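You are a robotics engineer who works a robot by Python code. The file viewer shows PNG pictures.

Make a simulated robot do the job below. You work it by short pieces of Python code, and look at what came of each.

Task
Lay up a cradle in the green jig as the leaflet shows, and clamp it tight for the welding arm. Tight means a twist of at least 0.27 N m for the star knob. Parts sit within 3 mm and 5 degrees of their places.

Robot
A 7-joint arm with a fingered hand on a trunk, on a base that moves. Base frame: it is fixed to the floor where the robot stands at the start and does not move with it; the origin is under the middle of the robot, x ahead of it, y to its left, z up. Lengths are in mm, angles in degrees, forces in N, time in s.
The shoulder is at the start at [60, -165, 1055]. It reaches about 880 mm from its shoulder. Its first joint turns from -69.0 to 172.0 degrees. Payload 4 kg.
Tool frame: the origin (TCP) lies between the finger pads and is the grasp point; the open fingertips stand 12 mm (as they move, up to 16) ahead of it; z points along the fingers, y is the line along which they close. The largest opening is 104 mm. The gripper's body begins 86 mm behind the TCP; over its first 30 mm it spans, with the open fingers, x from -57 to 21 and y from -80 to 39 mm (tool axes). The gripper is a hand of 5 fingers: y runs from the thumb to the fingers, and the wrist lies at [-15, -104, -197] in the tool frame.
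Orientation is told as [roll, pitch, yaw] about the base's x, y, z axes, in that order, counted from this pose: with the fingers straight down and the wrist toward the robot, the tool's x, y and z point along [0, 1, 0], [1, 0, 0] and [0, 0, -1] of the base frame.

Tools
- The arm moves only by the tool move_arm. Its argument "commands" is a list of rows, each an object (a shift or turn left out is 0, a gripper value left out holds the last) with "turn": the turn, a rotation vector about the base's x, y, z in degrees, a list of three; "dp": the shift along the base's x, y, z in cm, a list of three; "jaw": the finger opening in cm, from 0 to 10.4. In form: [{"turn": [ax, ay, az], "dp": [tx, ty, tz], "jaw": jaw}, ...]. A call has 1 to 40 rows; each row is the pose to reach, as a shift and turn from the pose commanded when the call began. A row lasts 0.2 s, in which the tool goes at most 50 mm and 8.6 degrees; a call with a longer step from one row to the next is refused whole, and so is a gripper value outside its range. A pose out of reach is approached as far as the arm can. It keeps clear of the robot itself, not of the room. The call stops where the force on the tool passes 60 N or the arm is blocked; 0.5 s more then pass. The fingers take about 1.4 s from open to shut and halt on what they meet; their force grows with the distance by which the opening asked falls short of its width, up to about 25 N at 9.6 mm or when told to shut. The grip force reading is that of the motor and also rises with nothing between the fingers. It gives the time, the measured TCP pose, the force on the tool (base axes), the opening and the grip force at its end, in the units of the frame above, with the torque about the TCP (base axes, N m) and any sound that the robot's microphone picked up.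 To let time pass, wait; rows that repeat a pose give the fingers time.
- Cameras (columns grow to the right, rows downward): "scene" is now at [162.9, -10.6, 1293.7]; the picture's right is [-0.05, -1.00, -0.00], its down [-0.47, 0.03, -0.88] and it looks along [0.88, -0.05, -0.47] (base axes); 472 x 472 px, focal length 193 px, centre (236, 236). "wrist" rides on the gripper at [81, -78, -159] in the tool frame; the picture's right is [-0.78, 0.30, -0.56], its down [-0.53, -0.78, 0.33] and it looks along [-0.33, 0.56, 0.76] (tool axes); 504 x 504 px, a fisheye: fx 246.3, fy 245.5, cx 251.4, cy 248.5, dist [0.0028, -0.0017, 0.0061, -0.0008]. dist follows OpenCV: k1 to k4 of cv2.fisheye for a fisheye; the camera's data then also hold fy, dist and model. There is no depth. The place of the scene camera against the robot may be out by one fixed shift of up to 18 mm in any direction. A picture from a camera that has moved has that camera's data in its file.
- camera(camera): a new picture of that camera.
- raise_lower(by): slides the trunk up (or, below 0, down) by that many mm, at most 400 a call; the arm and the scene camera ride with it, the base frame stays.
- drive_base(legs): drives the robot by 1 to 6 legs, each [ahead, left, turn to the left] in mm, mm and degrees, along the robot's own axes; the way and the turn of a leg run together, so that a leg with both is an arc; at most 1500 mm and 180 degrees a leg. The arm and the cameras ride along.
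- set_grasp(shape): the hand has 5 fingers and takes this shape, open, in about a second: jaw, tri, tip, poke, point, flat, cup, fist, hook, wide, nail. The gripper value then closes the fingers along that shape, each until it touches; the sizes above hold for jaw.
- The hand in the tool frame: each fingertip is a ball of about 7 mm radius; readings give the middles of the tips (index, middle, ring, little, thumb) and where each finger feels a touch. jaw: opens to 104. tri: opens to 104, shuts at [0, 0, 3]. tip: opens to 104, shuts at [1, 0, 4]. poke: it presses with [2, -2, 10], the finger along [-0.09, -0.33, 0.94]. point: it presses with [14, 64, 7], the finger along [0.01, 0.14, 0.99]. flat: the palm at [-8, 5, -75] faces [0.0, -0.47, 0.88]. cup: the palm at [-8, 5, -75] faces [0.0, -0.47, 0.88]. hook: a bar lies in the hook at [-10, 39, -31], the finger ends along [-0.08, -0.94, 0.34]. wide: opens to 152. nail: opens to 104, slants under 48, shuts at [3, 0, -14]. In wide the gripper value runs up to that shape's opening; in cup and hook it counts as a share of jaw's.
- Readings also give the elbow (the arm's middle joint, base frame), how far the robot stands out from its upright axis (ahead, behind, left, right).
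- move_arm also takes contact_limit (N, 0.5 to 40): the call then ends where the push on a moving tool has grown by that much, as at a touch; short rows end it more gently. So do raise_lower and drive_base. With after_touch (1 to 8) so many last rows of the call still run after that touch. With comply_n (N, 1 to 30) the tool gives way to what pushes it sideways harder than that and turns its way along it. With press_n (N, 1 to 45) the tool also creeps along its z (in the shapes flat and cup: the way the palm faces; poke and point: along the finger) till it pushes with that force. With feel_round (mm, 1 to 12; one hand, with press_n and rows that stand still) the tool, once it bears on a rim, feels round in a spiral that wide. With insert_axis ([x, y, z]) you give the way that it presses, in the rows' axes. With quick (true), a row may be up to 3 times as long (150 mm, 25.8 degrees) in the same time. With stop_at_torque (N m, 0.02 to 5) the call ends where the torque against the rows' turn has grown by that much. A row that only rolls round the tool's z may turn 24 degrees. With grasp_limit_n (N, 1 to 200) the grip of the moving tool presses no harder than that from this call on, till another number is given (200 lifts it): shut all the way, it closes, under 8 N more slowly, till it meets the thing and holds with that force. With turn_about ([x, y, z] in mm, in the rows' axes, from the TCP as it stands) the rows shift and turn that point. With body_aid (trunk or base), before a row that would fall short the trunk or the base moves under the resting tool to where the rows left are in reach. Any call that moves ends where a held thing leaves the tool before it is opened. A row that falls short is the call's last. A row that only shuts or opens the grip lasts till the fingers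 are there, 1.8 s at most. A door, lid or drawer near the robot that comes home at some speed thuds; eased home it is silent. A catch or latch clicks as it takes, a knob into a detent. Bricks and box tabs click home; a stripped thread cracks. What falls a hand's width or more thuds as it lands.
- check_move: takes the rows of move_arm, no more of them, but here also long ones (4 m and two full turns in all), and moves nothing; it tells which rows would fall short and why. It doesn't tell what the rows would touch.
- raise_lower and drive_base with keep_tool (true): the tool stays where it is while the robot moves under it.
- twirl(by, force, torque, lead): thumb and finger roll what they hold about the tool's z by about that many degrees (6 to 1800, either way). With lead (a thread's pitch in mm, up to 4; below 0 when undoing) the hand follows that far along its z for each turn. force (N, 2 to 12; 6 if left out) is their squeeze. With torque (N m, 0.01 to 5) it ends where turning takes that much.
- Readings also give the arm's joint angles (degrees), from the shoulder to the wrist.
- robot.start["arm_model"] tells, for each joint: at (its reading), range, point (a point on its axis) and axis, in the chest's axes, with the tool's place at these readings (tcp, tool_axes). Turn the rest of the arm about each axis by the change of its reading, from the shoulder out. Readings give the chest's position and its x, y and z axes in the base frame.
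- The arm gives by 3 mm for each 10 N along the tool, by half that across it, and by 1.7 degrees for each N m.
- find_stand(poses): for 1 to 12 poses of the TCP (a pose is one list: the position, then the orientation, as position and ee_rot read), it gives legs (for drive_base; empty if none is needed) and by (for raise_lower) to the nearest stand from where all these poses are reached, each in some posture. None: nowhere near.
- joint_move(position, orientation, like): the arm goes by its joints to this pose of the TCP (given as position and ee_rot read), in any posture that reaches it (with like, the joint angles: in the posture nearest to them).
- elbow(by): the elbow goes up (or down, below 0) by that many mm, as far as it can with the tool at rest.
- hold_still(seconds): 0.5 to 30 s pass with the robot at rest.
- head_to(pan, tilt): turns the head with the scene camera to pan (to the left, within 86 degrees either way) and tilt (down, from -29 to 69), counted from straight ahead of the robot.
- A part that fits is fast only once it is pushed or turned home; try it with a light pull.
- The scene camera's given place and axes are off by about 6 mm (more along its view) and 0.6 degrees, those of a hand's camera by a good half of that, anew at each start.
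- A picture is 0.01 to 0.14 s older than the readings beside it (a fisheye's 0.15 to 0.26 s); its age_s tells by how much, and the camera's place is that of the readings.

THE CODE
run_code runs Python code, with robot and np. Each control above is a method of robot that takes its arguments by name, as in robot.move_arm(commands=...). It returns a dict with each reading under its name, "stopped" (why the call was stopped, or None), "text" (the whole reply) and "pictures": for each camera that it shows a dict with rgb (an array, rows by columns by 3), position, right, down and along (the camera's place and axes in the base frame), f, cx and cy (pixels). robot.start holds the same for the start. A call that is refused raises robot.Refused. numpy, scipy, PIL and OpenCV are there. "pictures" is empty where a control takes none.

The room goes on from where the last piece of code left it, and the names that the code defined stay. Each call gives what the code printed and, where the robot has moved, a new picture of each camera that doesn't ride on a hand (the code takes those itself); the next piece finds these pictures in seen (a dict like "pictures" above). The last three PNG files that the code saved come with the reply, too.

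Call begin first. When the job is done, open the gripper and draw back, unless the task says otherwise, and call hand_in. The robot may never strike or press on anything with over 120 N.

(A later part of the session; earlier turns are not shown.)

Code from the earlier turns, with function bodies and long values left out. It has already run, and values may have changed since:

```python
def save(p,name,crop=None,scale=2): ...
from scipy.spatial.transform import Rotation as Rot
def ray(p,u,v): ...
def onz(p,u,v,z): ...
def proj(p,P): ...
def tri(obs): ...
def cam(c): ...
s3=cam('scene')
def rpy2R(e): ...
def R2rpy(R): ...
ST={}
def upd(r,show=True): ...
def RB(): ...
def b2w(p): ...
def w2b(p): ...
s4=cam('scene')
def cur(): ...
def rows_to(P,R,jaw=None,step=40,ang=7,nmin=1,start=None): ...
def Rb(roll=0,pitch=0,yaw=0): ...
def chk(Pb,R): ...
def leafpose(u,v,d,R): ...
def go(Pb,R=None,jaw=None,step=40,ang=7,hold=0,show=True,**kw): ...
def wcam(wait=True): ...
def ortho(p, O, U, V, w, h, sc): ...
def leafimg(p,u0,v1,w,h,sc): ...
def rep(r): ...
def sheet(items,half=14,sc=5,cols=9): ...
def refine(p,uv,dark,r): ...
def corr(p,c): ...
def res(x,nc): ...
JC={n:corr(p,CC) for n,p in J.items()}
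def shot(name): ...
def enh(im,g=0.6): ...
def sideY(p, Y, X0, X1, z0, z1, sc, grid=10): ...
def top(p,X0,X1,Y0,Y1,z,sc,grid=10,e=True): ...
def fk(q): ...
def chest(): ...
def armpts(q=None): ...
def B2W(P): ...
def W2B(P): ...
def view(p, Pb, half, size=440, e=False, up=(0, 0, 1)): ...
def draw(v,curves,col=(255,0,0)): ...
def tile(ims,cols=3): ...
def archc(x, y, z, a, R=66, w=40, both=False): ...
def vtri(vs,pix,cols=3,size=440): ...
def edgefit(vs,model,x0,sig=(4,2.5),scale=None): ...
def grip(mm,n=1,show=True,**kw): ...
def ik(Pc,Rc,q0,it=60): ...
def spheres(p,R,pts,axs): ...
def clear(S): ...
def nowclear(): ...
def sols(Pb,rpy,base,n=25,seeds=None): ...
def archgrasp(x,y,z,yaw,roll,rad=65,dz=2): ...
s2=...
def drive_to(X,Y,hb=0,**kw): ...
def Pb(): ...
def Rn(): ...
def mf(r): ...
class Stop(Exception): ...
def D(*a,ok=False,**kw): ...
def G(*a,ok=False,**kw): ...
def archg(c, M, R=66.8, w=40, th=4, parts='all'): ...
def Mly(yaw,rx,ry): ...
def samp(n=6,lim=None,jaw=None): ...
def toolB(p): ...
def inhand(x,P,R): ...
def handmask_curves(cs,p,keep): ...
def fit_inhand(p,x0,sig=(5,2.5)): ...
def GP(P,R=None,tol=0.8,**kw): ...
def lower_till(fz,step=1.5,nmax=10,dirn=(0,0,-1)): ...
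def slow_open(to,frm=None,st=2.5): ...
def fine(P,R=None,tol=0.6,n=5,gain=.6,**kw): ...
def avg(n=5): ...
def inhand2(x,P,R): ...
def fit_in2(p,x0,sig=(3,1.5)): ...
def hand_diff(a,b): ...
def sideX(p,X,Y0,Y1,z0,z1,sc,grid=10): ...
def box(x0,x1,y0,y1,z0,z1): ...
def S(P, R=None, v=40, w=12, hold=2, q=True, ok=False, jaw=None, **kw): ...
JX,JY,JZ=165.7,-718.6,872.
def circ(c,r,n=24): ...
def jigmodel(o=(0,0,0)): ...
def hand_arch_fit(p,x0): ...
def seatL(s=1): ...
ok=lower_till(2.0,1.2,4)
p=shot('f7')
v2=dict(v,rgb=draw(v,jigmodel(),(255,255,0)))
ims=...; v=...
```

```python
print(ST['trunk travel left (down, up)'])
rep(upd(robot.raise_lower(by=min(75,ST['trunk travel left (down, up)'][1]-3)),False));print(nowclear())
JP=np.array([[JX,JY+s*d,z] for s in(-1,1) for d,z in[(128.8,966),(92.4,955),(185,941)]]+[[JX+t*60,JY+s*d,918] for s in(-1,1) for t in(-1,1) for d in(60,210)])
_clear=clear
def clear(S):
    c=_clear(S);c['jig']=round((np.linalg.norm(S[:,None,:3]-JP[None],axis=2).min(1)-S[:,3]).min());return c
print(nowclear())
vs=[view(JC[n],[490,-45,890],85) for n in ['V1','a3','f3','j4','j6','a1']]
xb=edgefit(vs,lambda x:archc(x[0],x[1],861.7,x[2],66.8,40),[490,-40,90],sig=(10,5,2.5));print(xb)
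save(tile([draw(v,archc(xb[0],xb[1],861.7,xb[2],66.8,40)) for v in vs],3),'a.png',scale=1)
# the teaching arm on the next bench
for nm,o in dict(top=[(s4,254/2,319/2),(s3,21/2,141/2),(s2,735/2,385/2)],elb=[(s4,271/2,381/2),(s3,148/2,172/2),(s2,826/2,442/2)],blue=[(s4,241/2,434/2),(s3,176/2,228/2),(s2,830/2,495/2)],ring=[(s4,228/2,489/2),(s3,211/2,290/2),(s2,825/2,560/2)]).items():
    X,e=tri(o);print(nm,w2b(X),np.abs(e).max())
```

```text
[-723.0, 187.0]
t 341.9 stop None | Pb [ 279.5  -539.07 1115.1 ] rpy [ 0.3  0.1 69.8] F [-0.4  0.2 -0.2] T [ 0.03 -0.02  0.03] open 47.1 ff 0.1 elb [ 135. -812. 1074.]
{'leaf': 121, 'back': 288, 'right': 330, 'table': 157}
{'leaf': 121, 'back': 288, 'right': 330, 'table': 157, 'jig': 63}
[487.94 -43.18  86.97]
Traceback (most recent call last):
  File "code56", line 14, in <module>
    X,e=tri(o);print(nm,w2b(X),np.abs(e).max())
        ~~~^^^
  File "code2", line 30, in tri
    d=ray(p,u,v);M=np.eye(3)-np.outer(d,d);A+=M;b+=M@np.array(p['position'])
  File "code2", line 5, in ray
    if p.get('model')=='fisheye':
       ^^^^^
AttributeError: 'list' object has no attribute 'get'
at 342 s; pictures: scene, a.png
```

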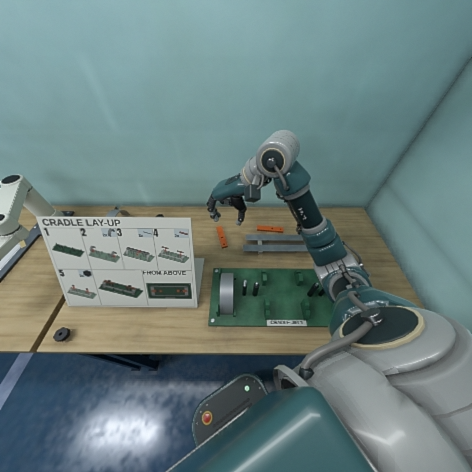

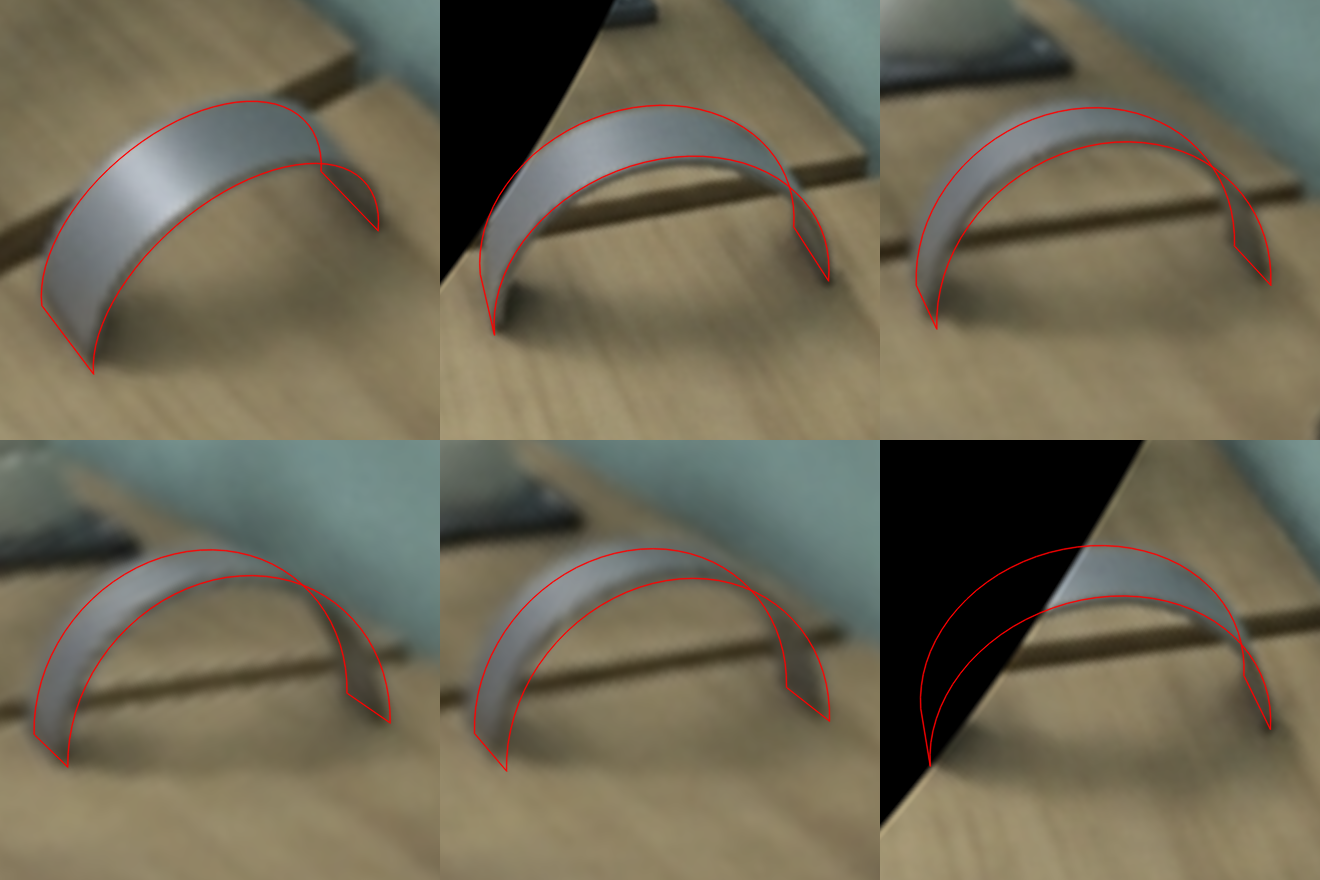

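```python
for nm,o in dict(top=[(s4,254/2,319/2),(s3,21/2,141/2)],elb=[(s4,271/2,381/2),(s3,148/2,172/2)],blue=[(s4,241/2,434/2),(s3,176/2,228/2)],ring=[(s4,228/2,489/2),(s3,211/2,290/2)]).items():
    X,e=tri(o);print(nm,w2b(X),np.abs(e).max())
for base in[(-220,-200,30,1400),(-200,-280,45,1400),(-200,-200,45,1400),(-190,-250,60,1400),(-200,-280,45,1330)]:
    for nm,(P,R) in dict(pick=([488,-43,928],(0,0,87)),mid=([470,-420,935],(0,0,87)),k2=([520,-220,885],(0,0,60))).items():
        s_=sols(P,R,base,n=16)
        s_=sorted(s_,key=lambda o:-min(o[4],o[0]))
        print(base,nm,len(s_),[ (o[0],o[2].astype(int).tolist(),o[3].astype(int).tolist()) for o in s_[:3]])
```

```text
top [ 514.95  248.09 1092.77] 1.6
elb [ 311.57  144.94 1090.98] 0.8
blue [ 191.11  153.72 1079.44] 1.9
ring [ 106.89  154.84 1053.77] 0.5
(-220, -200, 30, 1400) pick 0 []
(-220, -200, 30, 1400) mid 0 []
(-220, -200, 30, 1400) k2 11 [(31, [59, 39, -99, 26, -28, 37, 102], [216, -365, 1256]), (17, [54, 39, -79, 27, -49, 40, 107], [208, -370, 1242]), (16, [54, 39, -77, 27, -51, 40, 107], [207, -370, 1241])]
(-200, -280, 45, 1400) pick 13 [(64, [68, 38, -106, 36, -31, 39, 103], [275, -311, 1290]), (54, [56, 38, -71, 36, -66, 46, 112], [262, -324, 1253]), (44, [54, 37, -62, 36, 106, -49, -66], [256, -324, 1242])]
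(-200, -280, 45, 1400) mid 13 [(83, [2, 70, -21, 51, -52, 60, 83], [197, -560, 1279]), (82, [6, 72, -31, 51, -45, 58, 81], [203, -559, 1291]), (80, [14, 75, -47, 51, -35, 56, 77], [213, -555, 1308])]
(-200, -280, 45, 1400) k2 14 [(36, [39, 57, -66, 50, -64, 28, 129], [245, -454, 1252]), (50, [69, 16, 129, 50, 130, 59, 67], [244, -220, 1275]), (57, [58, 58, -103, 50, 154, -21, -69], [268, -434, 1293])]
(-200, -200, 45, 1400) pick 9 [(61, [51, 50, -70, 48, 118, -45, -70], [263, -320, 1261]), (45, [46, 49, -58, 48, 108, -49, -68], [255, -320, 1244]), (55, [69, 7, 113, 48, 131, 75, 64], [219, -95, 1276])]
(-200, -200, 45, 1400) mid 14 [(73, [32, 76, -84, 36, -9, 65, 60], [225, -464, 1318]), (73, [3, 70, -23, 36, -47, 70, 71], [198, -478, 1278]), (50, [0, 63, 1, 36, 111, -76, -105], [185, -473, 1249])]
(-200, -200, 45, 1400) k2 12 [(56, [51, 65, -98, 50, -17, 26, 98], [256, -396, 1297]), (40, [32, 63, -62, 50, -49, 30, 113], [235, -413, 1264]), (31, [28, 62, -54, 50, 125, -32, -64], [229, -415, 1255])]
(-190, -250, 60, 1400) pick 11 [(58, [26, 61, -40, 56, 108, -44, -62], [278, -345, 1251]), (67, [65, 66, -110, 56, -20, 30, 97], [311, -310, 1330]), (37, [21, 57, -27, 56, 98, -49, -60], [266, -344, 1229])]
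(-190, -250, 60, 1400) mid 16 [(68, [9, 87, -92, 49, 29, 60, 45], [275, -444, 1366]), (44, [-30, 51, 47, 48, 97, -78, -98], [173, -494, 1221]), (59, [-35, 54, 41, 49, 107, -74, -99], [178, -504, 1239])]
(-190, -250, 60, 1400) k2 13 [(57, [4, 75, -47, 59, -27, 21, 105], [271, -423, 1301]), (57, [31, 78, -86, 59, 6, 20, 84], [288, -401, 1325]), (57, [3, 75, -45, 59, -28, 21, 106], [270, -424, 1300])]
(-200, -280, 45, 1330) pick 12 [(56, [69, 47, -91, 51, 123, -43, -58], [285, -357, 1243]), (57, [72, 47, -97, 51, 128, -41, -60], [287, -354, 1252]), (25, [60, 46, -70, 51, 106, -49, -54], [275, -362, 1212])]
(-200, -280, 45, 1330) mid 16 [(82, [13, 86, -48, 62, -31, 54, 82], [210, -576, 1299]), (82, [7, 86, -41, 62, -32, 55, 83], [209, -577, 1296]), (82, [13, 86, -48, 62, -31, 54, 82], [210, -576, 1299])]
(-200, -280, 45, 1330) k2 10 [(49, [60, 67, -94, 64, 123, -24, -43], [264, -478, 1256]), (32, [48, 67, -75, 64, 111, -28, -38], [254, -486, 1235]), (57, [79, 65, -124, 64, -28, 19, 120], [278, -456, 1289])]
at 342 s; pictures: none, as the robot has not moved
```

```python
rep(upd(robot.raise_lower(by=100),False))
def JM(P,rpy,like):
    R=RB()@rpy2R(rpy) if len(np.shape(rpy))==1 else RB()@rpy
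    r=upd(robot.joint_move(position=[float(x) for x in b2w(P)],orientation=[float(x) for x in R2rpy(R)],like=[float(x) for x in like]),False);rep(r);print('    q',ST['joint angles'],nowclear(),'chest z',ST['chest position'][2]);return r
def curbase():
    x_,y_,h_=ST['robot x, y, heading'];return (*w2b([x_,y_,0])[:2],h_-17,ST['chest position'][2])
s_=sols([300,-640,1260],(0,0,60),curbase(),n=14);[print(o) for o in s_ if o[4]>15]
```

```text
t 343.6 stop None | Pb [ 279.91 -537.73 1215.5 ] rpy [ 0.3  0.1 69.8] F [0.8 0.2 1.1] T [ 0.01  0.02 -0.02] open 47.1 ff 0.0 elb [ 132. -809. 1174.]
(223, {'leaf': 293, 'back': 277, 'right': 223, 'table': 463, 'jig': 389}, array([  0., 130., -18., 120., 145., -24., -35.]), array([  50., -919., 1618.]), np.float64(17.0))
(200, {'leaf': 293, 'back': 277, 'right': 200, 'table': 463, 'jig': 389}, array([  4., 124., -17., 120., 131., -29., -23.]), array([  52., -942., 1589.]), np.float64(23.0))
(164, {'leaf': 293, 'back': 277, 'right': 164, 'table': 417, 'jig': 343}, array([  1.,  77.,  18., 120.,  89., -76.,  -2.]), array([  88., -978., 1334.]), np.float64(24.0))
at 344 s; pictures: scene
```

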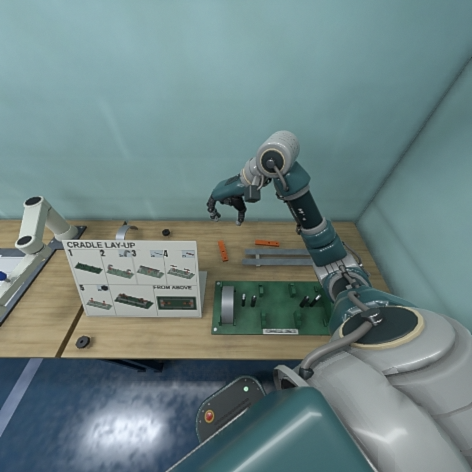

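```python
JM([300,-680,1270],(0,0,60),[10,95,-10,115,100,-55,-5])
robot.head_to(pan=-30,tilt=45)
```

```text
t 349.3 stop None | Pb [ 299.16 -679.66 1268.9 ] rpy [-0.1 -0.  59.9] F [0.2 0.1 0.8] T [0.01 0.03 0.02] open 47.1 ff 0.0 elb [  30. -999. 1508.]
    q [29.3, 110.6, -29.8, 119.9, 115.2, -46.0, -15.8] {'leaf': 328, 'back': 280, 'right': 142, 'table': 475, 'jig': 408} chest z 1402.6
at 350 s; pictures: scene
```

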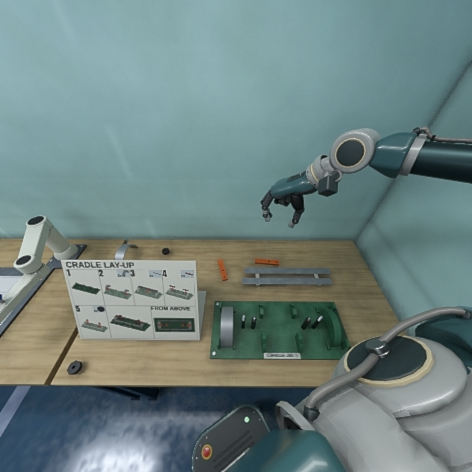

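```python
drive_to(-195,-270,50)
S([460,-170,1200],[0,0,80],v=150,w=30)
S([480,-130,1050],[0,0,80],v=120,jaw=58);shot('h1')
S([488,-70,990],[0,0,87],v=100);shot('h2')
vs=[view(JC[n],[488,-43,890],85) for n in ['h1','h2','V1']]
xb=edgefit(vs[:2],lambda x:archc(x[0],x[1],861.7,x[2],66.8,40),xb,sig=(4,2));print(xb)
save(tile([draw(v,archc(xb[0],xb[1],861.7,xb[2],66.8,40)) for v in vs],3),'a.png',scale=1)
```

```text
t 353.7 stop None | Pb [ 336.13 -177.01 1269.6 ] rpy [-0.2 -0.1 80. ] F [ 1.3 -1.   0. ] T [-0.01  0.01  0.  ] open 47.1 ff 0.0 elb [ 193. -568. 1506.]
base in bench [-194.51 -271.28    0.  ] 49.599999999999994 chest z 1402.1 {'leaf': 214, 'back': 215, 'right': 572, 'table': 475, 'jig': 459}
t 355.9 stop None | Pb [ 461.04 -170.02 1200.7 ] rpy [ 0.   0.1 80.1] F [-0.  -0.8 -0.1] T [ 0.01 -0.01  0.03] open 47.1 ff 0.1 elb [ 254. -523. 1370.]
    ['mean force: [0.04, 0.22, -0.05]']
    q [26.4, 84.2, -21.5, 92.8, 101.7, -61.9, -28.7] {'leaf': 200, 'back': 91, 'right': 620, 'table': 406, 'jig': 368}
t 358.6 stop None | Pb [ 478.87 -130.51 1049.7 ] rpy [ 0.   0.1 80.1] F [-0.6  0.9  0.2] T [0.   0.04 0.  ] open 56.2 ff 0.1 elb [ 254. -470. 1283.]
    ['mean force: [0.07, -0.46, -0.28]']
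    q [25.1, 66.7, -27.8, 80.2, 90.0, -54.1, -36.1] {'leaf': 96, 'back': 77, 'right': 670, 'table': 255, 'jig': 294}
t 361.9 stop None | Pb [489.33 -69.61 991.  ] rpy [ 0.   0.  86.7] F [ 0.2 -0.2 -0.3] T [ 0.03  0.03 -0.02] open 56.2 ff 0.1 elb [ 261. -390. 1230.]
    ['mean force: [-0.09, -0.02, 0.25]']
    q [35.4, 51.6, -32.2, 62.6, 86.0, -57.5, -50.0] {'leaf': 46, 'back': 55, 'right': 752, 'table': 195, 'jig': 283}
[489.7  -40.03  84.78]
at 362 s; pictures: scene, a.png
```

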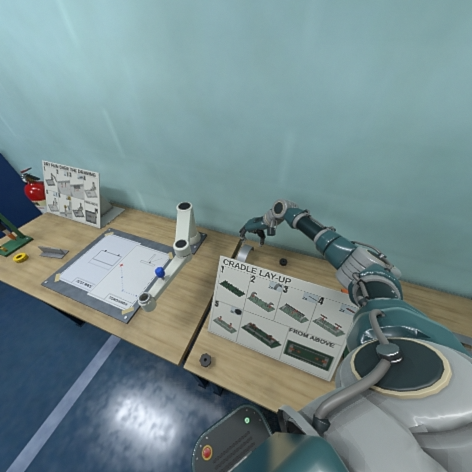

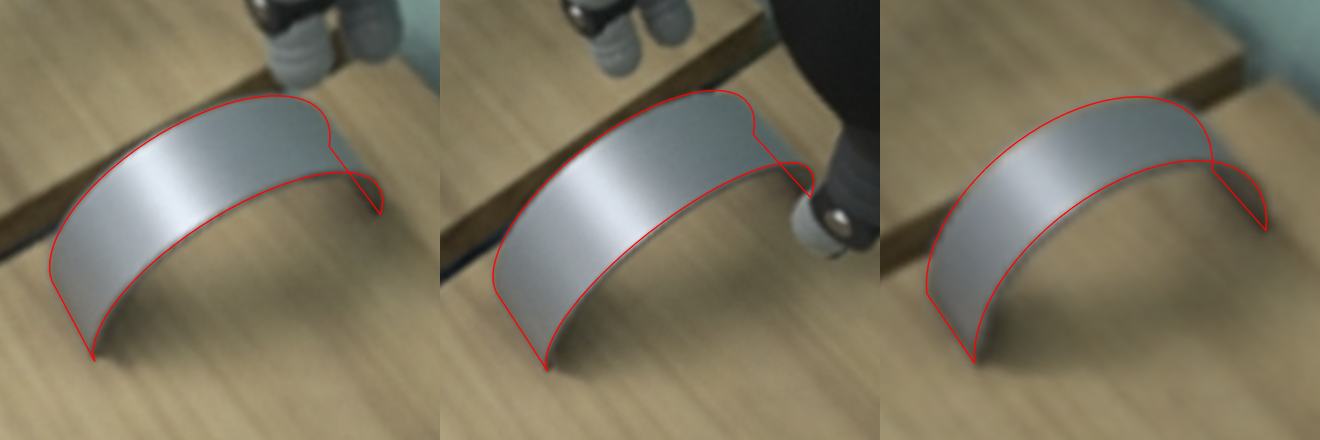

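```python
rep(upd(robot.elbow(by=70),False));print(ST['joint angles'],nowclear())
S([xb[0],xb[1],958],[0,0,xb[2]],v=50)
shot('h3')
vs=[view(JC[n],[488,-43,890],85) for n in ['h1','h2','h3']]
xb=edgefit(vs,lambda x:archc(x[0],x[1],x[3],x[2],66.8,40),[*xb,861.7],sig=(3,1.5));print(xb)
save(tile([draw(v,archc(xb[0],xb[1],xb[3],xb[2],66.8,40)) for v in vs],3),'a.png',scale=1)
```

```text
t 363.8 stop None | Pb [487.5  -68.42 991.  ] rpy [ 0.   0.  86.7] F [-0.9 -0.1 -0.2] T [ 0.   -0.02 -0.02] open 56.2 ff 0.0 elb [ 289. -396. 1304.]
[55.5, 60.1, -73.4, 62.6, 111.7, -42.7, -52.9] {'leaf': 90, 'back': 57, 'right': 748, 'table': 195, 'jig': 351}
t 366.0 stop None | Pb [491.03 -41.48 956.9 ] rpy [ 0.1 -0.1 84.8] F [-0.2 -0.   0. ] T [ 0.    0.01 -0.01] open 56.2 ff 0.0 elb [ 287. -361. 1283.]
    ['mean force: [0.17, 0.08, 0.09]']
    q [55.0, 53.5, -75.0, 54.9, 113.0, -39.7, -54.3] {'leaf': 84, 'back': 60, 'right': 783, 'table': 162, 'jig': 345}
[489.72 -39.92  84.62 862.43]
at 367 s; pictures: scene, a.png
```

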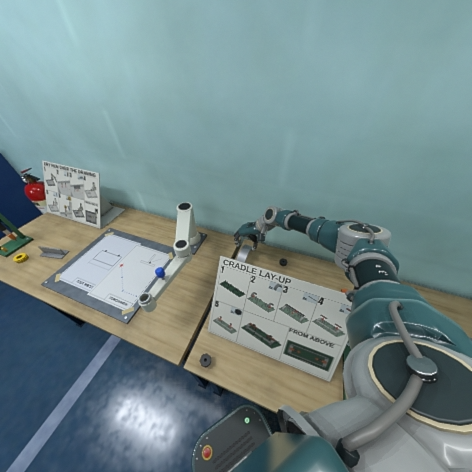

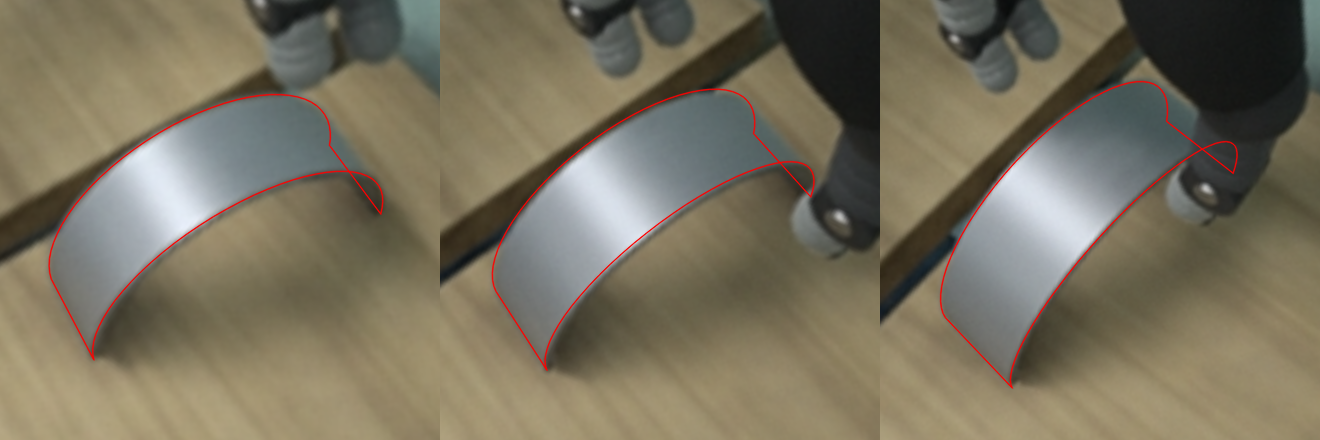

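```python
S([xb[0],xb[1],930],[0,0,xb[2]],v=25,contact_limit=4)
grip(45,2)
fine([xb[0],xb[1],928.9],[0,0,xb[2]])
grip(0,3,grasp_limit_n=10)
avg(3)
assert ST['opening']>34.5
D([0,0,6],n=3);avg(3)
upd(robot.hold_still(seconds=3),False);avg(3)
p=shot('h4');P_,R_=toolB(p);v,m=hand_arch_fit(p,[0,0,2,0,0,0])
save(draw(v,archg(*inhand2([0,0,2,0,0,0],P_,R_))),'a.png',scale=1)
```

```text
t 369.0 stop None | Pb [489.28 -40.   930.7 ] rpy [ 0.1 -0.2 84.8] F [-0.1  0.4 -0.4] T [-0.03 -0.   -0.01] open 56.2 ff 0.0 elb [ 283. -348. 1267.]
    ['mean force: [0.15, -0.25, 0.12]']
    q [52.4, 50.2, -73.0, 49.8, 114.4, -39.2, -58.6] {'leaf': 74, 'back': 63, 'right': 796, 'table': 135, 'jig': 334}
t 370.3 stop None | Pb [488.62 -40.11 929.5 ] rpy [ 0.1 -0.1 84.7] F [-0.1 -0.1 -0.6] T [0.02 0.01 0.  ] open 44.7 ff 0.0 elb [ 283. -348. 1267.]
    ['mean force: [-0.09, -0.26, 0.3]']
   tips [[8.9, 30.7, 3.1], [-8.5, 30.3, 3.7], [-23.8, -7.4, -54.5], [-35.7, -8.3, -61.2], [0.1, -30.2, 3.0]]
fine 2 [490.12 -39.32 929.1 ] [-0.   0.2 84.7]
t 373.6 stop None | Pb [488.52 -39.77 928.4 ] rpy [-0.   0.2 84.7] F [ 0.7  1.  -0.3] T [-0.01  0.02 -0.01] open 36.8 ff 10.2 elb [ 284. -344. 1265.]
    ['mean force: [0.03, 0.57, 0.17]', 'touch: [[8.7, 19.9, 4.4], [-8.5, 20.4, 3.5], -, -, [0.3, -19.9, 3.3]]']
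   tips [[7.5, 24.8, 4.3], [-9.0, 24.9, 3.4], [-24.1, -7.1, -62.6], [-36.2, -7.1, -67.1], [-0.4, -24.8, 2.7]]
374.5 op 36.8 touch [[8.4, 20.0, 3.8], [-9.1, 20.0, 3.9], [-0.3, -20.3, 2.6]] tips [[7.5, 24.8, 4.3], [-9.0, 24.9, 3.4], [-0.4, -24.8, 2.7]]
t 375.6 stop None | Pb [489.59 -39.68 934.7 ] rpy [-0.   0.2 84.7] F [-0.1 -0.1 -3.2] T [-0.01  0.02  0.01] open 36.3 ff 9.9 elb [ 284. -350. 1271.]
    ['mean force: [0.48, -0.63, -2.42]', 'touch: [[8.2, 20.1, 4.0], [-9.0, 20.3, 3.7], -, -, [0.3, -19.5, 2.5]]']
376.7 op 36.2 touch [[8.1, 19.9, 4.3], [-9.0, 20.2, 4.0], [-1.0, -19.8, 3.0]] tips [[7.5, 24.8, 4.3], [-9.0, 24.9, 3.4], [-0.8, -24.9, 3.2]]
380.6 op 36.2 touch [[8.1, 20.0, 3.8], [-8.6, 19.8, 3.9], [0.0, -20.1, 3.0]] tips [[7.5, 24.8, 4.3], [-9.0, 24.9, 3.4], [-0.4, -24.7, 2.6]]
at 381 s; pictures: scene, a.png
```

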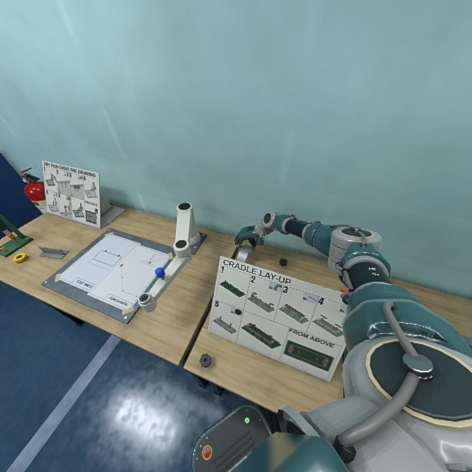

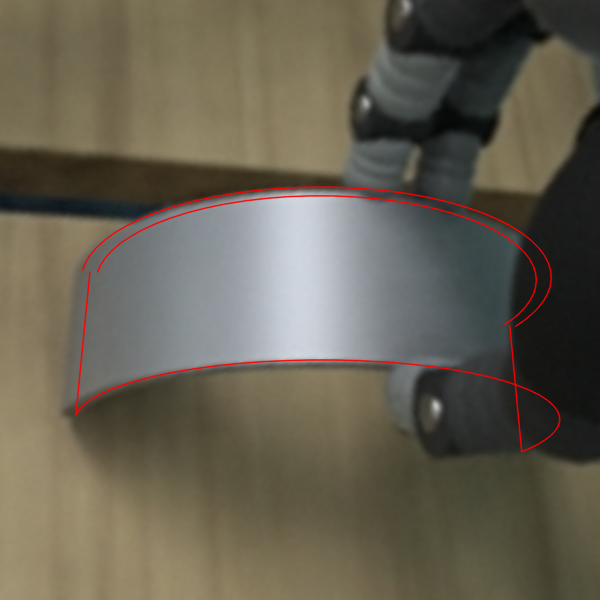

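```python
S([485,-90,962],[0,0,86],v=45)
S([480,-250,962],[0,0,86],v=55)
S([470,-400,945],[0,0,86],v=55)
for base in[(-300,-600,0,1300),(-300,-650,10,1300),(-350,-650,0,1250),(-260,-650,20,1300),(-350,-600,20,1300),(-300,-700,20,1300),(-350,-700,0,1350)]:
    for nm,(P,R) in dict(place=([166,-904,941],(0,0,90)),mid=([330,-880,1012],(0,0,90))).items():
        s_=[o for o in sols(P,R,base,n=10,seeds=[np.array([20,80,-30,80,120,-70,-70.])]) if o[2][5]<0]
        s_=sorted(s_,key=lambda o:-min(o[4],o[0]))
        print(base,nm,len(s_),[ (o[0],o[2].astype(int).tolist(),o[3].astype(int).tolist()) for o in s_[:2]])
```

```text
t 383.9 stop None | Pb [483.18 -90.73 962.5 ] rpy [-0.2 -0.4 85.7] F [ 0.5 -0.6 -2.3] T [ 0.01 -0.    0.  ] open 36.2 ff 10.2 elb [ 285. -411. 1292.]
    ['mean force: [-0.16, -0.19, -2.78]', 'touch: [[8.5, 20.1, 3.9], [-8.8, 20.5, 4.4], -, -, [0.2, -19.8, 2.1]]']
    q [50.0, 61.3, -71.4, 62.9, 114.2, -39.2, -56.5] {'leaf': 79, 'back': 66, 'right': 734, 'table': 168, 'jig': 337}
t 389.0 stop None | Pb [ 481.67 -249.95  962.  ] rpy [ 0.2  0.4 86. ] F [ 0.6  1.1 -2.5] T [-0.02  0.02  0.  ] open 35.9 ff 10.2 elb [ 257. -503. 1337.]
    ['mean force: [-0.14, -0.17, -2.35]', 'touch: [[8.4, 20.5, 3.6], [-7.9, 19.3, 3.8], -, -, [0.1, -19.0, 3.6]]']
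    q [33.1, 78.2, -65.0, 68.9, 135.4, -39.8, -78.4] {'leaf': 77, 'back': 76, 'right': 640, 'table': 167, 'jig': 292}
t 393.9 stop None | Pb [ 469.52 -398.8   945.  ] rpy [-0.3  0.1 86.6] F [-0.2  0.5 -2.9] T [0.   0.   0.03] open 35.9 ff 10.3 elb [ 238. -537. 1363.]
    ['mean force: [0.42, 0.4, -2.23]', 'touch: [[8.0, 20.1, 4.1], [-7.9, 20.0, 3.9], -, -, [0.3, -20.7, 3.3]]']
    q [1.9, 85.6, -50.6, 61.2, 165.6, -46.7, -110.0] {'leaf': 73, 'back': 82, 'right': 602, 'table': 151, 'jig': 218}
(-300, -600, 0, 1300) place 10 [(72, [40, 65, -50, 85, 110, -75, -84], [-130, -1064, 1192]), (72, [34, 63, -41, 85, 105, -79, -83], [-134, -1058, 1173])]
(-300, -600, 0, 1300) mid 10 [(147, [68, 37, -51, 41, 97, -93, -91], [26, -952, 1207]), (147, [67, 36, -48, 41, 94, -94, -91], [26, -950, 1203])]
(-300, -650, 10, 1300) place 10 [(41, [7, 68, -15, 95, 104, -74, -77], [-124, -1101, 1173]), (39, [8, 69, -16, 95, 104, -73, -77], [-123, -1103, 1177])]
(-300, -650, 10, 1300) mid 10 [(127, [58, 51, -45, 58, 100, -88, -80], [26, -1015, 1193]), (130, [56, 50, -42, 58, 98, -90, -80], [26, -1012, 1187])]
(-350, -650, 0, 1250) place 10 [(54, [50, 57, -50, 82, 104, -81, -74], [-130, -1088, 1133]), (57, [48, 56, -47, 82, 103, -82, -74], [-130, -1085, 1128])]
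(-350, -650, 0, 1250) mid 10 [(147, [81, 20, -42, 15, 82, -97, -97], [32, -915, 1214]), (147, [80, 20, -36, 15, 75, -98, -97], [32, -914, 1211])]
(-260, -650, 20, 1300) place 10 [(34, [46, 100, -82, 105, 135, -46, -95], [-57, -1108, 1330]), (37, [35, 100, -73, 105, 138, -45, -97], [-51, -1105, 1338])]
(-260, -650, 20, 1300) mid 10 [(80, [46, 76, -50, 77, 118, -75, -79], [36, -1062, 1244]), (81, [43, 76, -46, 77, 117, -76, -79], [35, -1061, 1239])]
(-350, -600, 20, 1300) place 10 [(72, [2, 87, -28, 81, 133, -63, -98], [-106, -1044, 1277]), (72, [1, 87, -26, 81, 133, -63, -98], [-106, -1044, 1277])]
(-350, -600, 20, 1300) mid 9 [(147, [63, 56, -45, 34, 100, -94, -96], [30, -924, 1221]), (147, [63, 56, -46, 34, 102, -94, -97], [30, -925, 1222])]
(-300, -700, 20, 1300) place 10 [(15, [-19, 62, 15, 103, 97, -75, -70], [-117, -1127, 1147]), (-2, [-8, 93, -24, 103, 130, -45, -85], [-55, -1144, 1309])]
(-300, -700, 20, 1300) mid 9 [(70, [51, 65, -48, 70, 110, -79, -74], [36, -1072, 1215]), (78, [45, 62, -36, 70, 103, -83, -73], [35, -1064, 1192])]
(-350, -700, 0, 1350) place 10 [(40, [41, 47, -49, 78, 96, -74, -77], [-123, -1102, 1178]), (40, [41, 47, -48, 78, 96, -74, -77], [-123, -1102, 1178])]
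(-350, -700, 0, 1350) mid 0 []
at 394 s; pictures: scene
```

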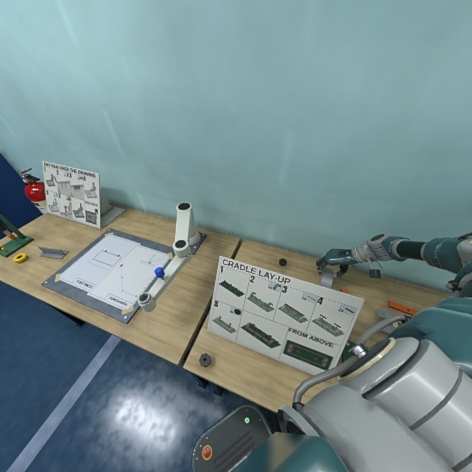

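```python
drive_to(-200,-420,50,keep_tool=True);print(ST['joint angles'])
assert ST['opening']>34
drive_to(-215,-570,35,keep_tool=True);print(ST['joint angles'])
avg(3)
```

```text
t 397.6 stop None | Pb [ 468.72 -403.47  944.7 ] rpy [-0.1  0.  86.3] F [ 0.1  0.1 -2.6] T [-0.   -0.01  0.01] open 35.9 ff 10.2 elb [ 238. -658. 1313.]
    ['touch: [[8.3, 19.9, 3.8], [-8.2, 20.7, 4.2], -, -, [-0.6, -20.2, 3.1]]']
base in bench [-198.55 -422.3     0.  ] 50.099999999999994 chest z 1404.0 {'leaf': 73, 'back': 89, 'right': 483, 'table': 149, 'jig': 215}
[18.2, 74.9, -46.9, 68.3, 129.1, -40.8, -77.5]
t 403.5 stop None | Pb [ 467.78 -405.17  944.  ] rpy [ 0.   0.  86.2] F [ 0.4 -0.7 -2.4] T [ 0.01 -0.   -0.02] open 34.4 ff 10.2 elb [ 225. -694. 1242.]
    ['touch: [[8.5, 20.0, 4.1], [-9.2, 20.2, 4.3], -, -, [-0.8, -19.5, 3.1]]']
base in bench [-216.54 -572.82    0.  ] 34.7 chest z 1406.3 {'leaf': 74, 'back': 81, 'right': 452, 'table': 149, 'jig': 215}
[53.1, 35.9, -60.3, 45.2, 98.5, -51.4, -62.6]
404.4 op 34.4 touch [[8.0, 20.4, 3.9], [-8.8, 19.4, 3.8], [-0.9, -19.9, 2.7]] tips [[7.5, 24.8, 4.3], [-8.6, 25.5, 4.5], [-1.0, -24.8, 2.8]]
at 404 s; pictures: scene
```

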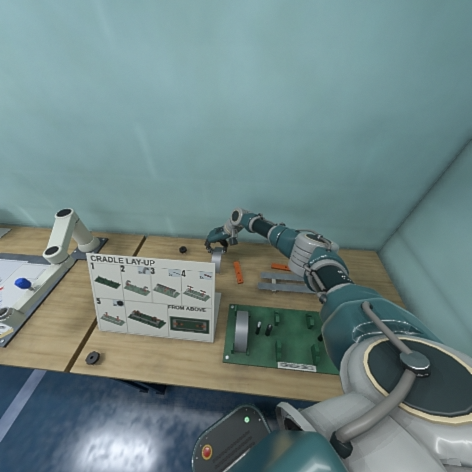

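```python
S([380,-545,955],[0,0,88],v=55)
rep(upd(robot.raise_lower(by=-70,keep_tool=True),False));print(ST['joint angles'],nowclear())
drive_to(-290,-590,18,keep_tool=True);print(ST['joint angles'])
avg(3)
r=robot.check_move(commands=rows_to(b2w([340,-904,1012]),RB()@rpy2R([0,0,90]),step=40)+rows_to(b2w([250,-904,1012]),RB()@rpy2R([0,0,90]),step=900)+rows_to(b2w([166,-904,1012]),RB()@rpy2R([0,0,90]),step=900)+rows_to(b2w([166,-904,940]),RB()@rpy2R([0,0,90]),step=900));print(r['text'])
```

```text
t 409.7 stop None | Pb [ 378.53 -547.29  954.1 ] rpy [ 0.2 -0.2 87.7] F [-0.4  0.2 -2.6] T [-0.01  0.    0.01] open 34.9 ff 10.0 elb [ 181. -863. 1278.]
    ['mean force: [-0.24, -0.04, -2.4]', 'touch: [[8.3, 20.3, 4.1], [-9.0, 19.9, 3.4], -, -, [0.2, -20.0, 3.5]]']
    q [33.7, 64.3, -56.9, 82.3, 103.5, -42.5, -57.9] {'leaf': 153, 'back': 167, 'right': 281, 'table': 159, 'jig': 169}
t 411.4 stop None | Pb [ 378.64 -546.59  955.  ] rpy [ 0.1 -0.2 87.7] F [ 0.1 -0.1 -2.4] T [-0.03  0.01  0.01] open 34.2 ff 10.7 elb [ 183. -882. 1245.]
    ['touch: [[8.3, 20.0, 3.4], [-7.8, 20.0, 3.7], -, -, [-0.5, -19.8, 2.7]]']
[38.8, 70.4, -56.3, 90.5, 102.6, -47.0, -50.2] {'leaf': 154, 'back': 163, 'right': 262, 'table': 158, 'jig': 170}
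t 416.1 stop None | Pb [ 378.55 -547.92  953.4 ] rpy [-0.5 -0.1 87.7] F [-0.3 -0.4 -1.9] T [-0.03 -0.03 -0.02] open 34.7 ff 9.9 elb [ 112. -818. 1195.]
    ['touch: [[9.9, 19.7, 3.8], [-9.0, 19.5, 3.3], -, -, [-0.7, -20.6, 3.1]]']
base in bench [-288.61 -588.64    0.  ] 17.9 chest z 1337.4 {'leaf': 154, 'back': 167, 'right': 325, 'table': 158, 'jig': 170}
[58.3, 34.3, -59.9, 57.1, 94.7, -63.7, -61.9]
417.2 op 35.0 touch [[8.7, 20.1, 4.2], [-9.2, 20.4, 4.5], [0.1, -20.2, 3.2]] tips [[8.3, 25.4, 3.6], [-9.1, 25.0, 4.2], [0.1, -24.7, 2.8]]
every row is in reach
fingertips at the last pose, as now bent (base frame): [[876.0, -900.0, 936.0], [893.0, -895.0, 936.0], [917.0, -918.0, 1006.0], [929.0, -915.0, 1011.0], [899.0, -945.0, 937.0]]
at 417 s; pictures: scene
```

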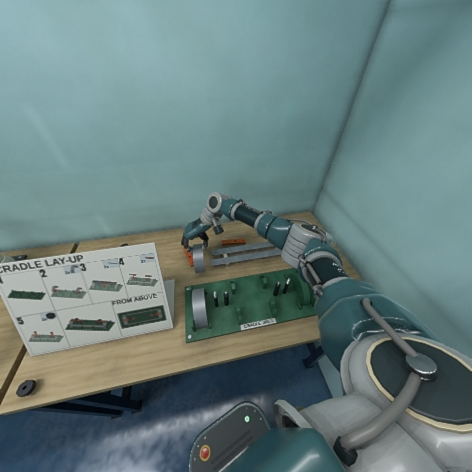

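```python
S([372,-720,975],[0,0,90],v=55)
S([365,-904,985],[0,0,90],v=55)
assert nowclear()['right']>60
S([310,-904,1014],[0,0,90],v=45)
S([240,-904,1014],[0,0,90],v=45)
assert nowclear()['right']>50
S([166,-904,1014],[0,0,90],v=45)
p=shot('i1');P_,R_=toolB(p)
v=view(p,[150,-880,900],130,900,up=(0,1,0))
save(draw(dict(v,rgb=draw(v,jigmodel((0,0,1.5)),(255,255,0))),archg(*inhand2([0,0,2,0,0,0],P_,R_))),'a.png',scale=1.2)
```

```text
t 422.7 stop None | Pb [ 371.4  -719.74  973.9 ] rpy [-0.   0.2 89.8] F [ 1.   0.1 -2.5] T [-0.02 -0.02 -0.01] open 35.8 ff 9.9 elb [  74. -909. 1214.]
    ['mean force: [-0.06, 0.17, -2.58]', 'touch: [[7.3, 20.7, 4.4], [-7.6, 19.1, 2.8], -, -, [-0.2, -20.3, 3.0]]']
    q [53.6, 51.2, -53.1, 59.3, 103.4, -73.7, -76.9] {'leaf': 296, 'back': 176, 'right': 229, 'table': 179, 'jig': 185}
t 429.6 stop None | Pb [ 363.9  -902.95  987.5 ] rpy [ 0.1  0.  90.3] F [-0.   0.3 -1.6] T [ 0.02 -0.04  0.  ] open 34.6 ff 10.1 elb [  70. -937. 1238.]
    ['mean force: [0.14, 0.15, -2.49]', 'touch: [[9.1, 20.9, 4.3], [-8.5, 19.7, 3.7], -, -, [0.7, -20.1, 3.1]]']
    q [56.4, 56.8, -49.2, 35.2, 106.7, -89.1, -102.0] {'leaf': 469, 'back': 180, 'right': 125, 'table': 191, 'jig': 194}
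t 433.0 stop None | Pb [ 311.79 -903.75 1013.9 ] rpy [ 0.2 -0.4 89.7] F [-0.1 -0.5 -2.5] T [-0.01  0.02 -0.03] open 34.6 ff 10.4 elb [   4. -996. 1261.]
    ['mean force: [0.08, -0.04, -2.7]', 'touch: [[9.1, 20.5, 4.7], [-8.3, 20.4, 3.8], -, -, [0.8, -20.0, 3.3]]']
    q [44.7, 71.7, -47.8, 60.8, 117.0, -82.2, -92.4] {'leaf': 459, 'back': 238, 'right': 124, 'table': 218, 'jig': 186}
t 436.0 stop stopped in row 13: the held thing left the tool; the commanded pose is now the measured one | Pb [ 242.91 -905.7  1014.  ] rpy [ 0.3  0.1 90.2] F [-0.7 -0.3 -0.3] T [-0.02  0.01 -0.02] open 17.2 ff 0.1 elb [  -46. -1039.  1310.]
    ['stopped in row 13: the held thing left the tool; the commanded pose is now the measured one']
    q [31.1, 86.0, -48.3, 79.6, 128.3, -70.3, -92.8] {'leaf': 456, 'back': 307, 'right': 102, 'table': 219, 'jig': 161}
Traceback (most recent call last):
  File "code66", line 6, in <module>
    S([240,-904,1014],[0,0,90],v=45)
    ~^^^^^^^^^^^^^^^^^^^^^^^^^^^^^^^
  File "code49", line 13, in S
    if (r['stopped'] or 'out of reach' in r['text']) and not ok: raise Stop(str(r['stopped']))
                                                                 ^^^^^^^^^^^^^^^^^^^^^^^^^^^^^
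Stop: stopped in row 13: the held thing left the tool; the commanded pose is now the measured one
at 436 s; pictures: scene
```

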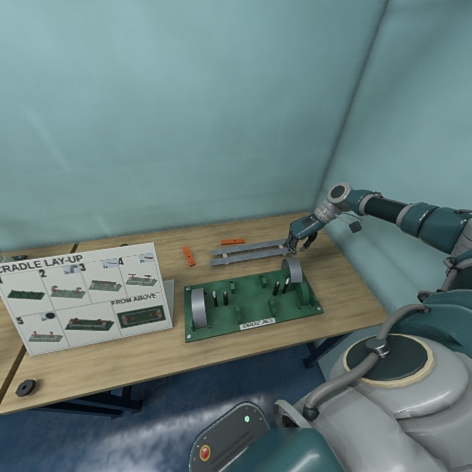

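```python
rep(upd(robot.hold_still(seconds=1),False))
p=shot('i2');save(p,'a.png')
robot.head_to(pan=-45,tilt=45)
save(view(cam('scene'),[220,-904,910],170,800)['rgb'],'b.png',scale=1)
```

```text
t 437.4 stop None | Pb [ 242.6 -905.7 1014.2] rpy [ 0.3  0.1 90.2] F [ 0.1 -0.8 -0.6] T [-0.   -0.01  0.  ] open 0.1 ff 10.2 elb [  -46. -1039.  1310.]
    ['mean force: [0.38, -0.01, 0.12]']
at 439 s; pictures: scene, a.png, b.png
```

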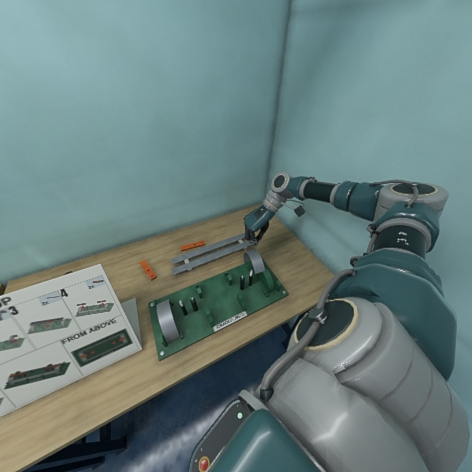

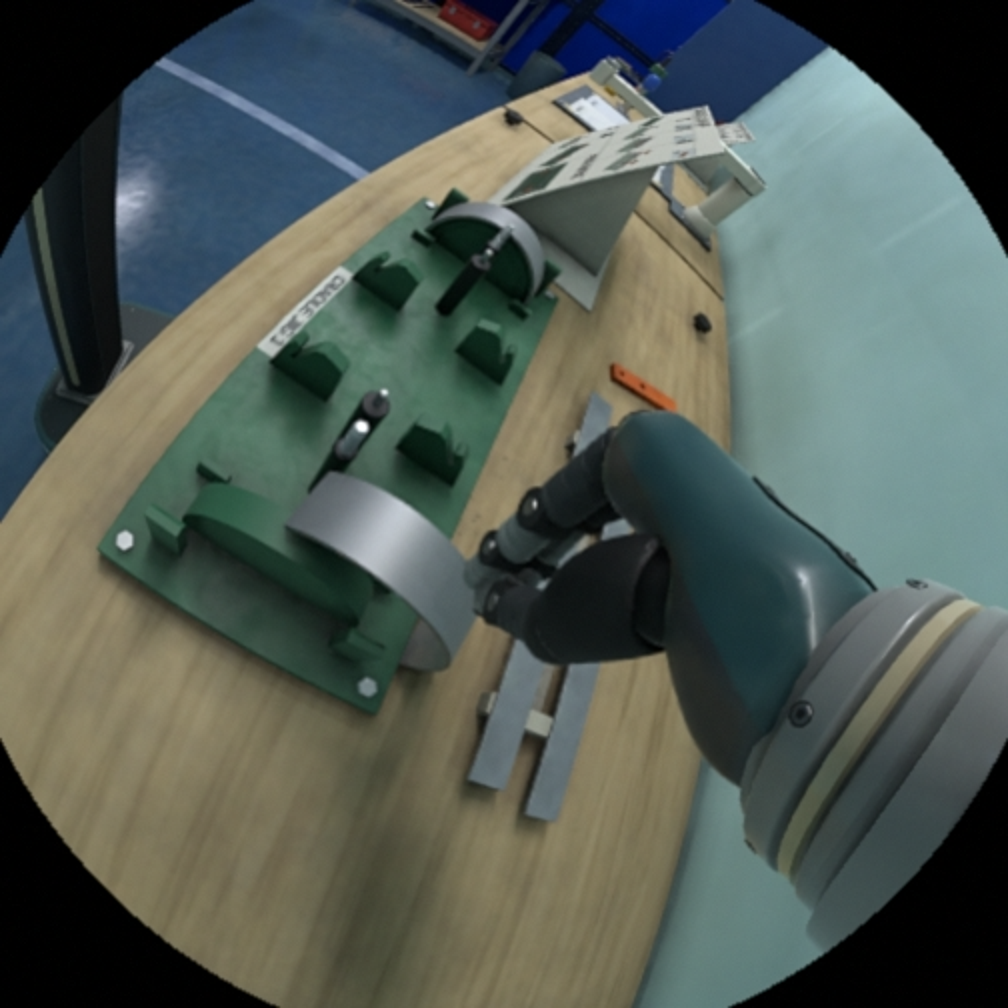

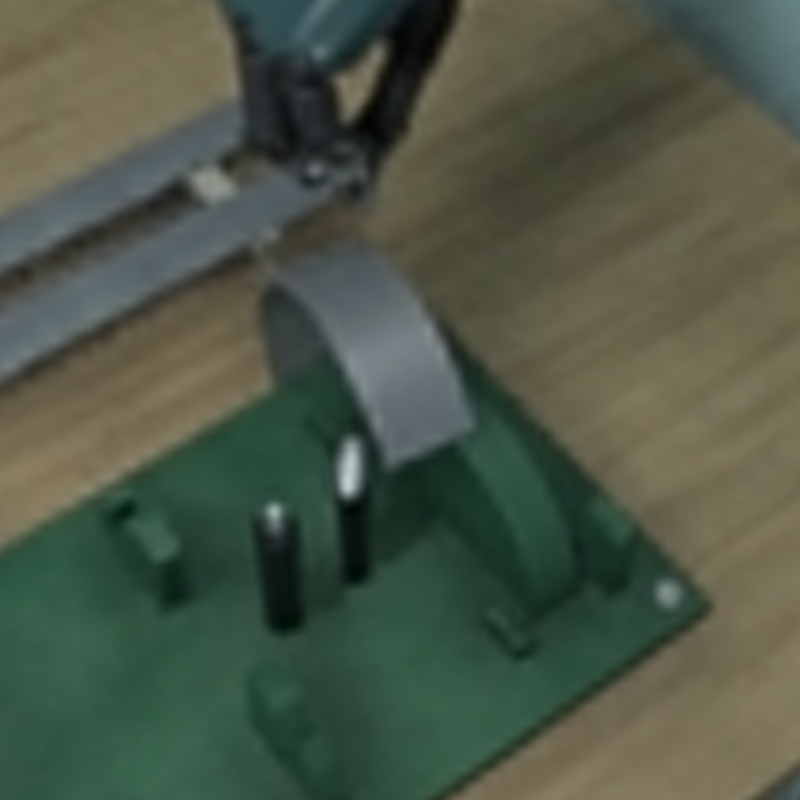

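```python
S([320,-880,1030],[10,0,80],v=80,w=25,jaw=58);shot('i3')
S([270,-850,1040],[0,0,45],v=80,w=25);shot('i4')
vs=[view(JC[n],[235,-900,915],90) for n in ['i2','i3','i4']]
def Mup(yaw,tilt,lean): return Rot.from_euler('yxz',[tilt,lean,yaw],degrees=True).as_matrix()@np.array([[0,1,0],[-1,0,0],[0,0,1.]]).T
def archo(c,M):
    t=np.linspace(0,np.pi,40);ax,sp,cr=M.T
    e=lambda s,r: np.array(c)+s*20*ax+r*np.cos(t)[:,None]*sp+r*np.sin(t)[:,None]*cr
    return [e(1,66.8)[:26],e(-1,66.8),np.array([e(1,66.8)[0],e(-1,66.8)[0]])]
x0=[230,-895,899,0,34,0]
save(tile([draw(v,archo(x0[:3],Mup(*x0[3:]))) for v in vs]+[v['rgb'] for v in vs]),'a.png',scale=1)
```

```text
t 441.5 stop None | Pb [ 320.69 -880.12 1029.9 ] rpy [ 9.9 -0.1 80.1] F [-0.2  0.1 -0.4] T [ 0.03 -0.02  0.  ] open 57.3 ff 0.0 elb [  28. -982. 1252.]
    ['mean force: [-0.01, 0.09, -0.16]']
    q [49.1, 66.9, -46.3, 57.0, 112.8, -87.0, -76.4] {'leaf': 441, 'back': 217, 'right': 144, 'table': 230, 'jig': 205}
t 445.0 stop None | Pb [ 269.39 -849.9  1039.5 ] rpy [ 0.3  0.3 45.2] F [-0.1 -0.2 -0.3] T [-0.01 -0.02  0.  ] open 57.3 ff 0.0 elb [  -69. -1050.  1356.]
    ['mean force: [-0.13, -0.04, -0.43]']
    q [28.4, 94.4, -48.7, 101.9, 108.4, -35.5, -30.1] {'leaf': 398, 'back': 317, 'right': 92, 'table': 244, 'jig': 164}
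at 446 s; pictures: scene, a.png
```

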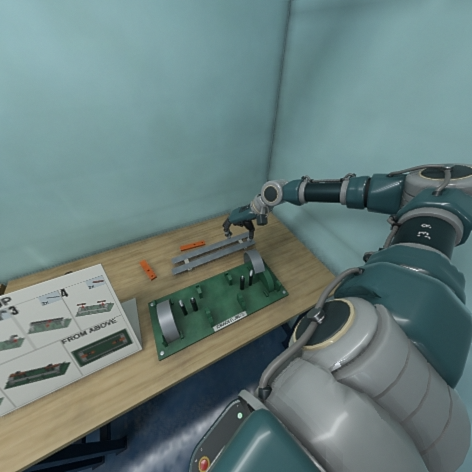

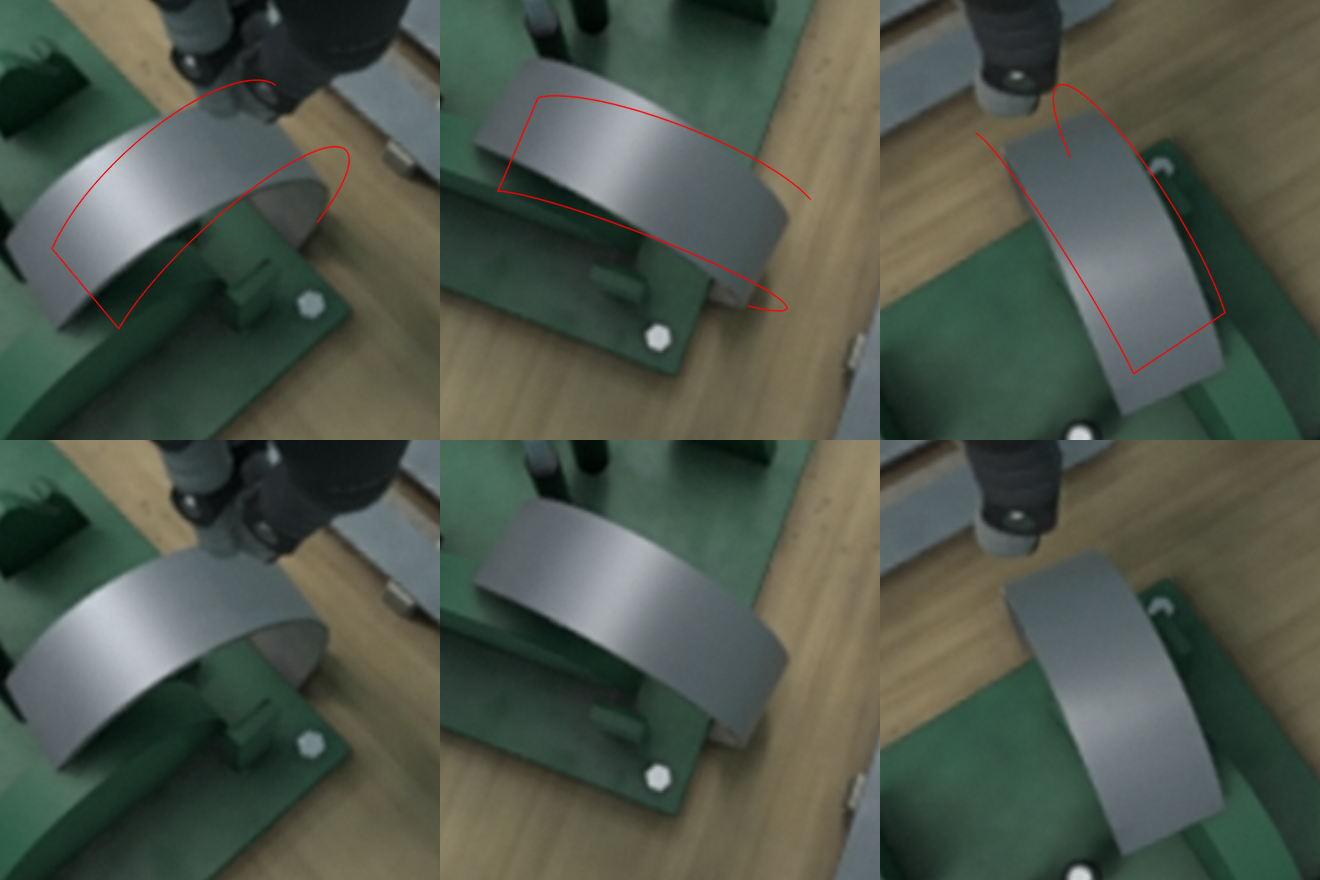

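```python
print(vtri(vs,[(6,243),(532,58),(1123,414)]),vtri(vs,[(59,330),(475,143),(1224,366)]))
x0=[215,-890,899,-8,34,0]
xr=edgefit(vs,lambda x:archo(x[:3],Mup(*x[3:])),x0,sig=(8,4,2));print(xr)
save(tile([draw(v,archo(xr[:3],Mup(*xr[3:]))) for v in vs]),'a.png',scale=1)
```

```text
(array([ 164.86, -862.63,  937.25]), np.float64(5.7)) (array([ 159.18, -902.21,  938.54]), np.float64(2.9))
[ 215.79 -890.26  901.51   -8.82   33.98    0.99]
at 446 s; pictures: a.png
```

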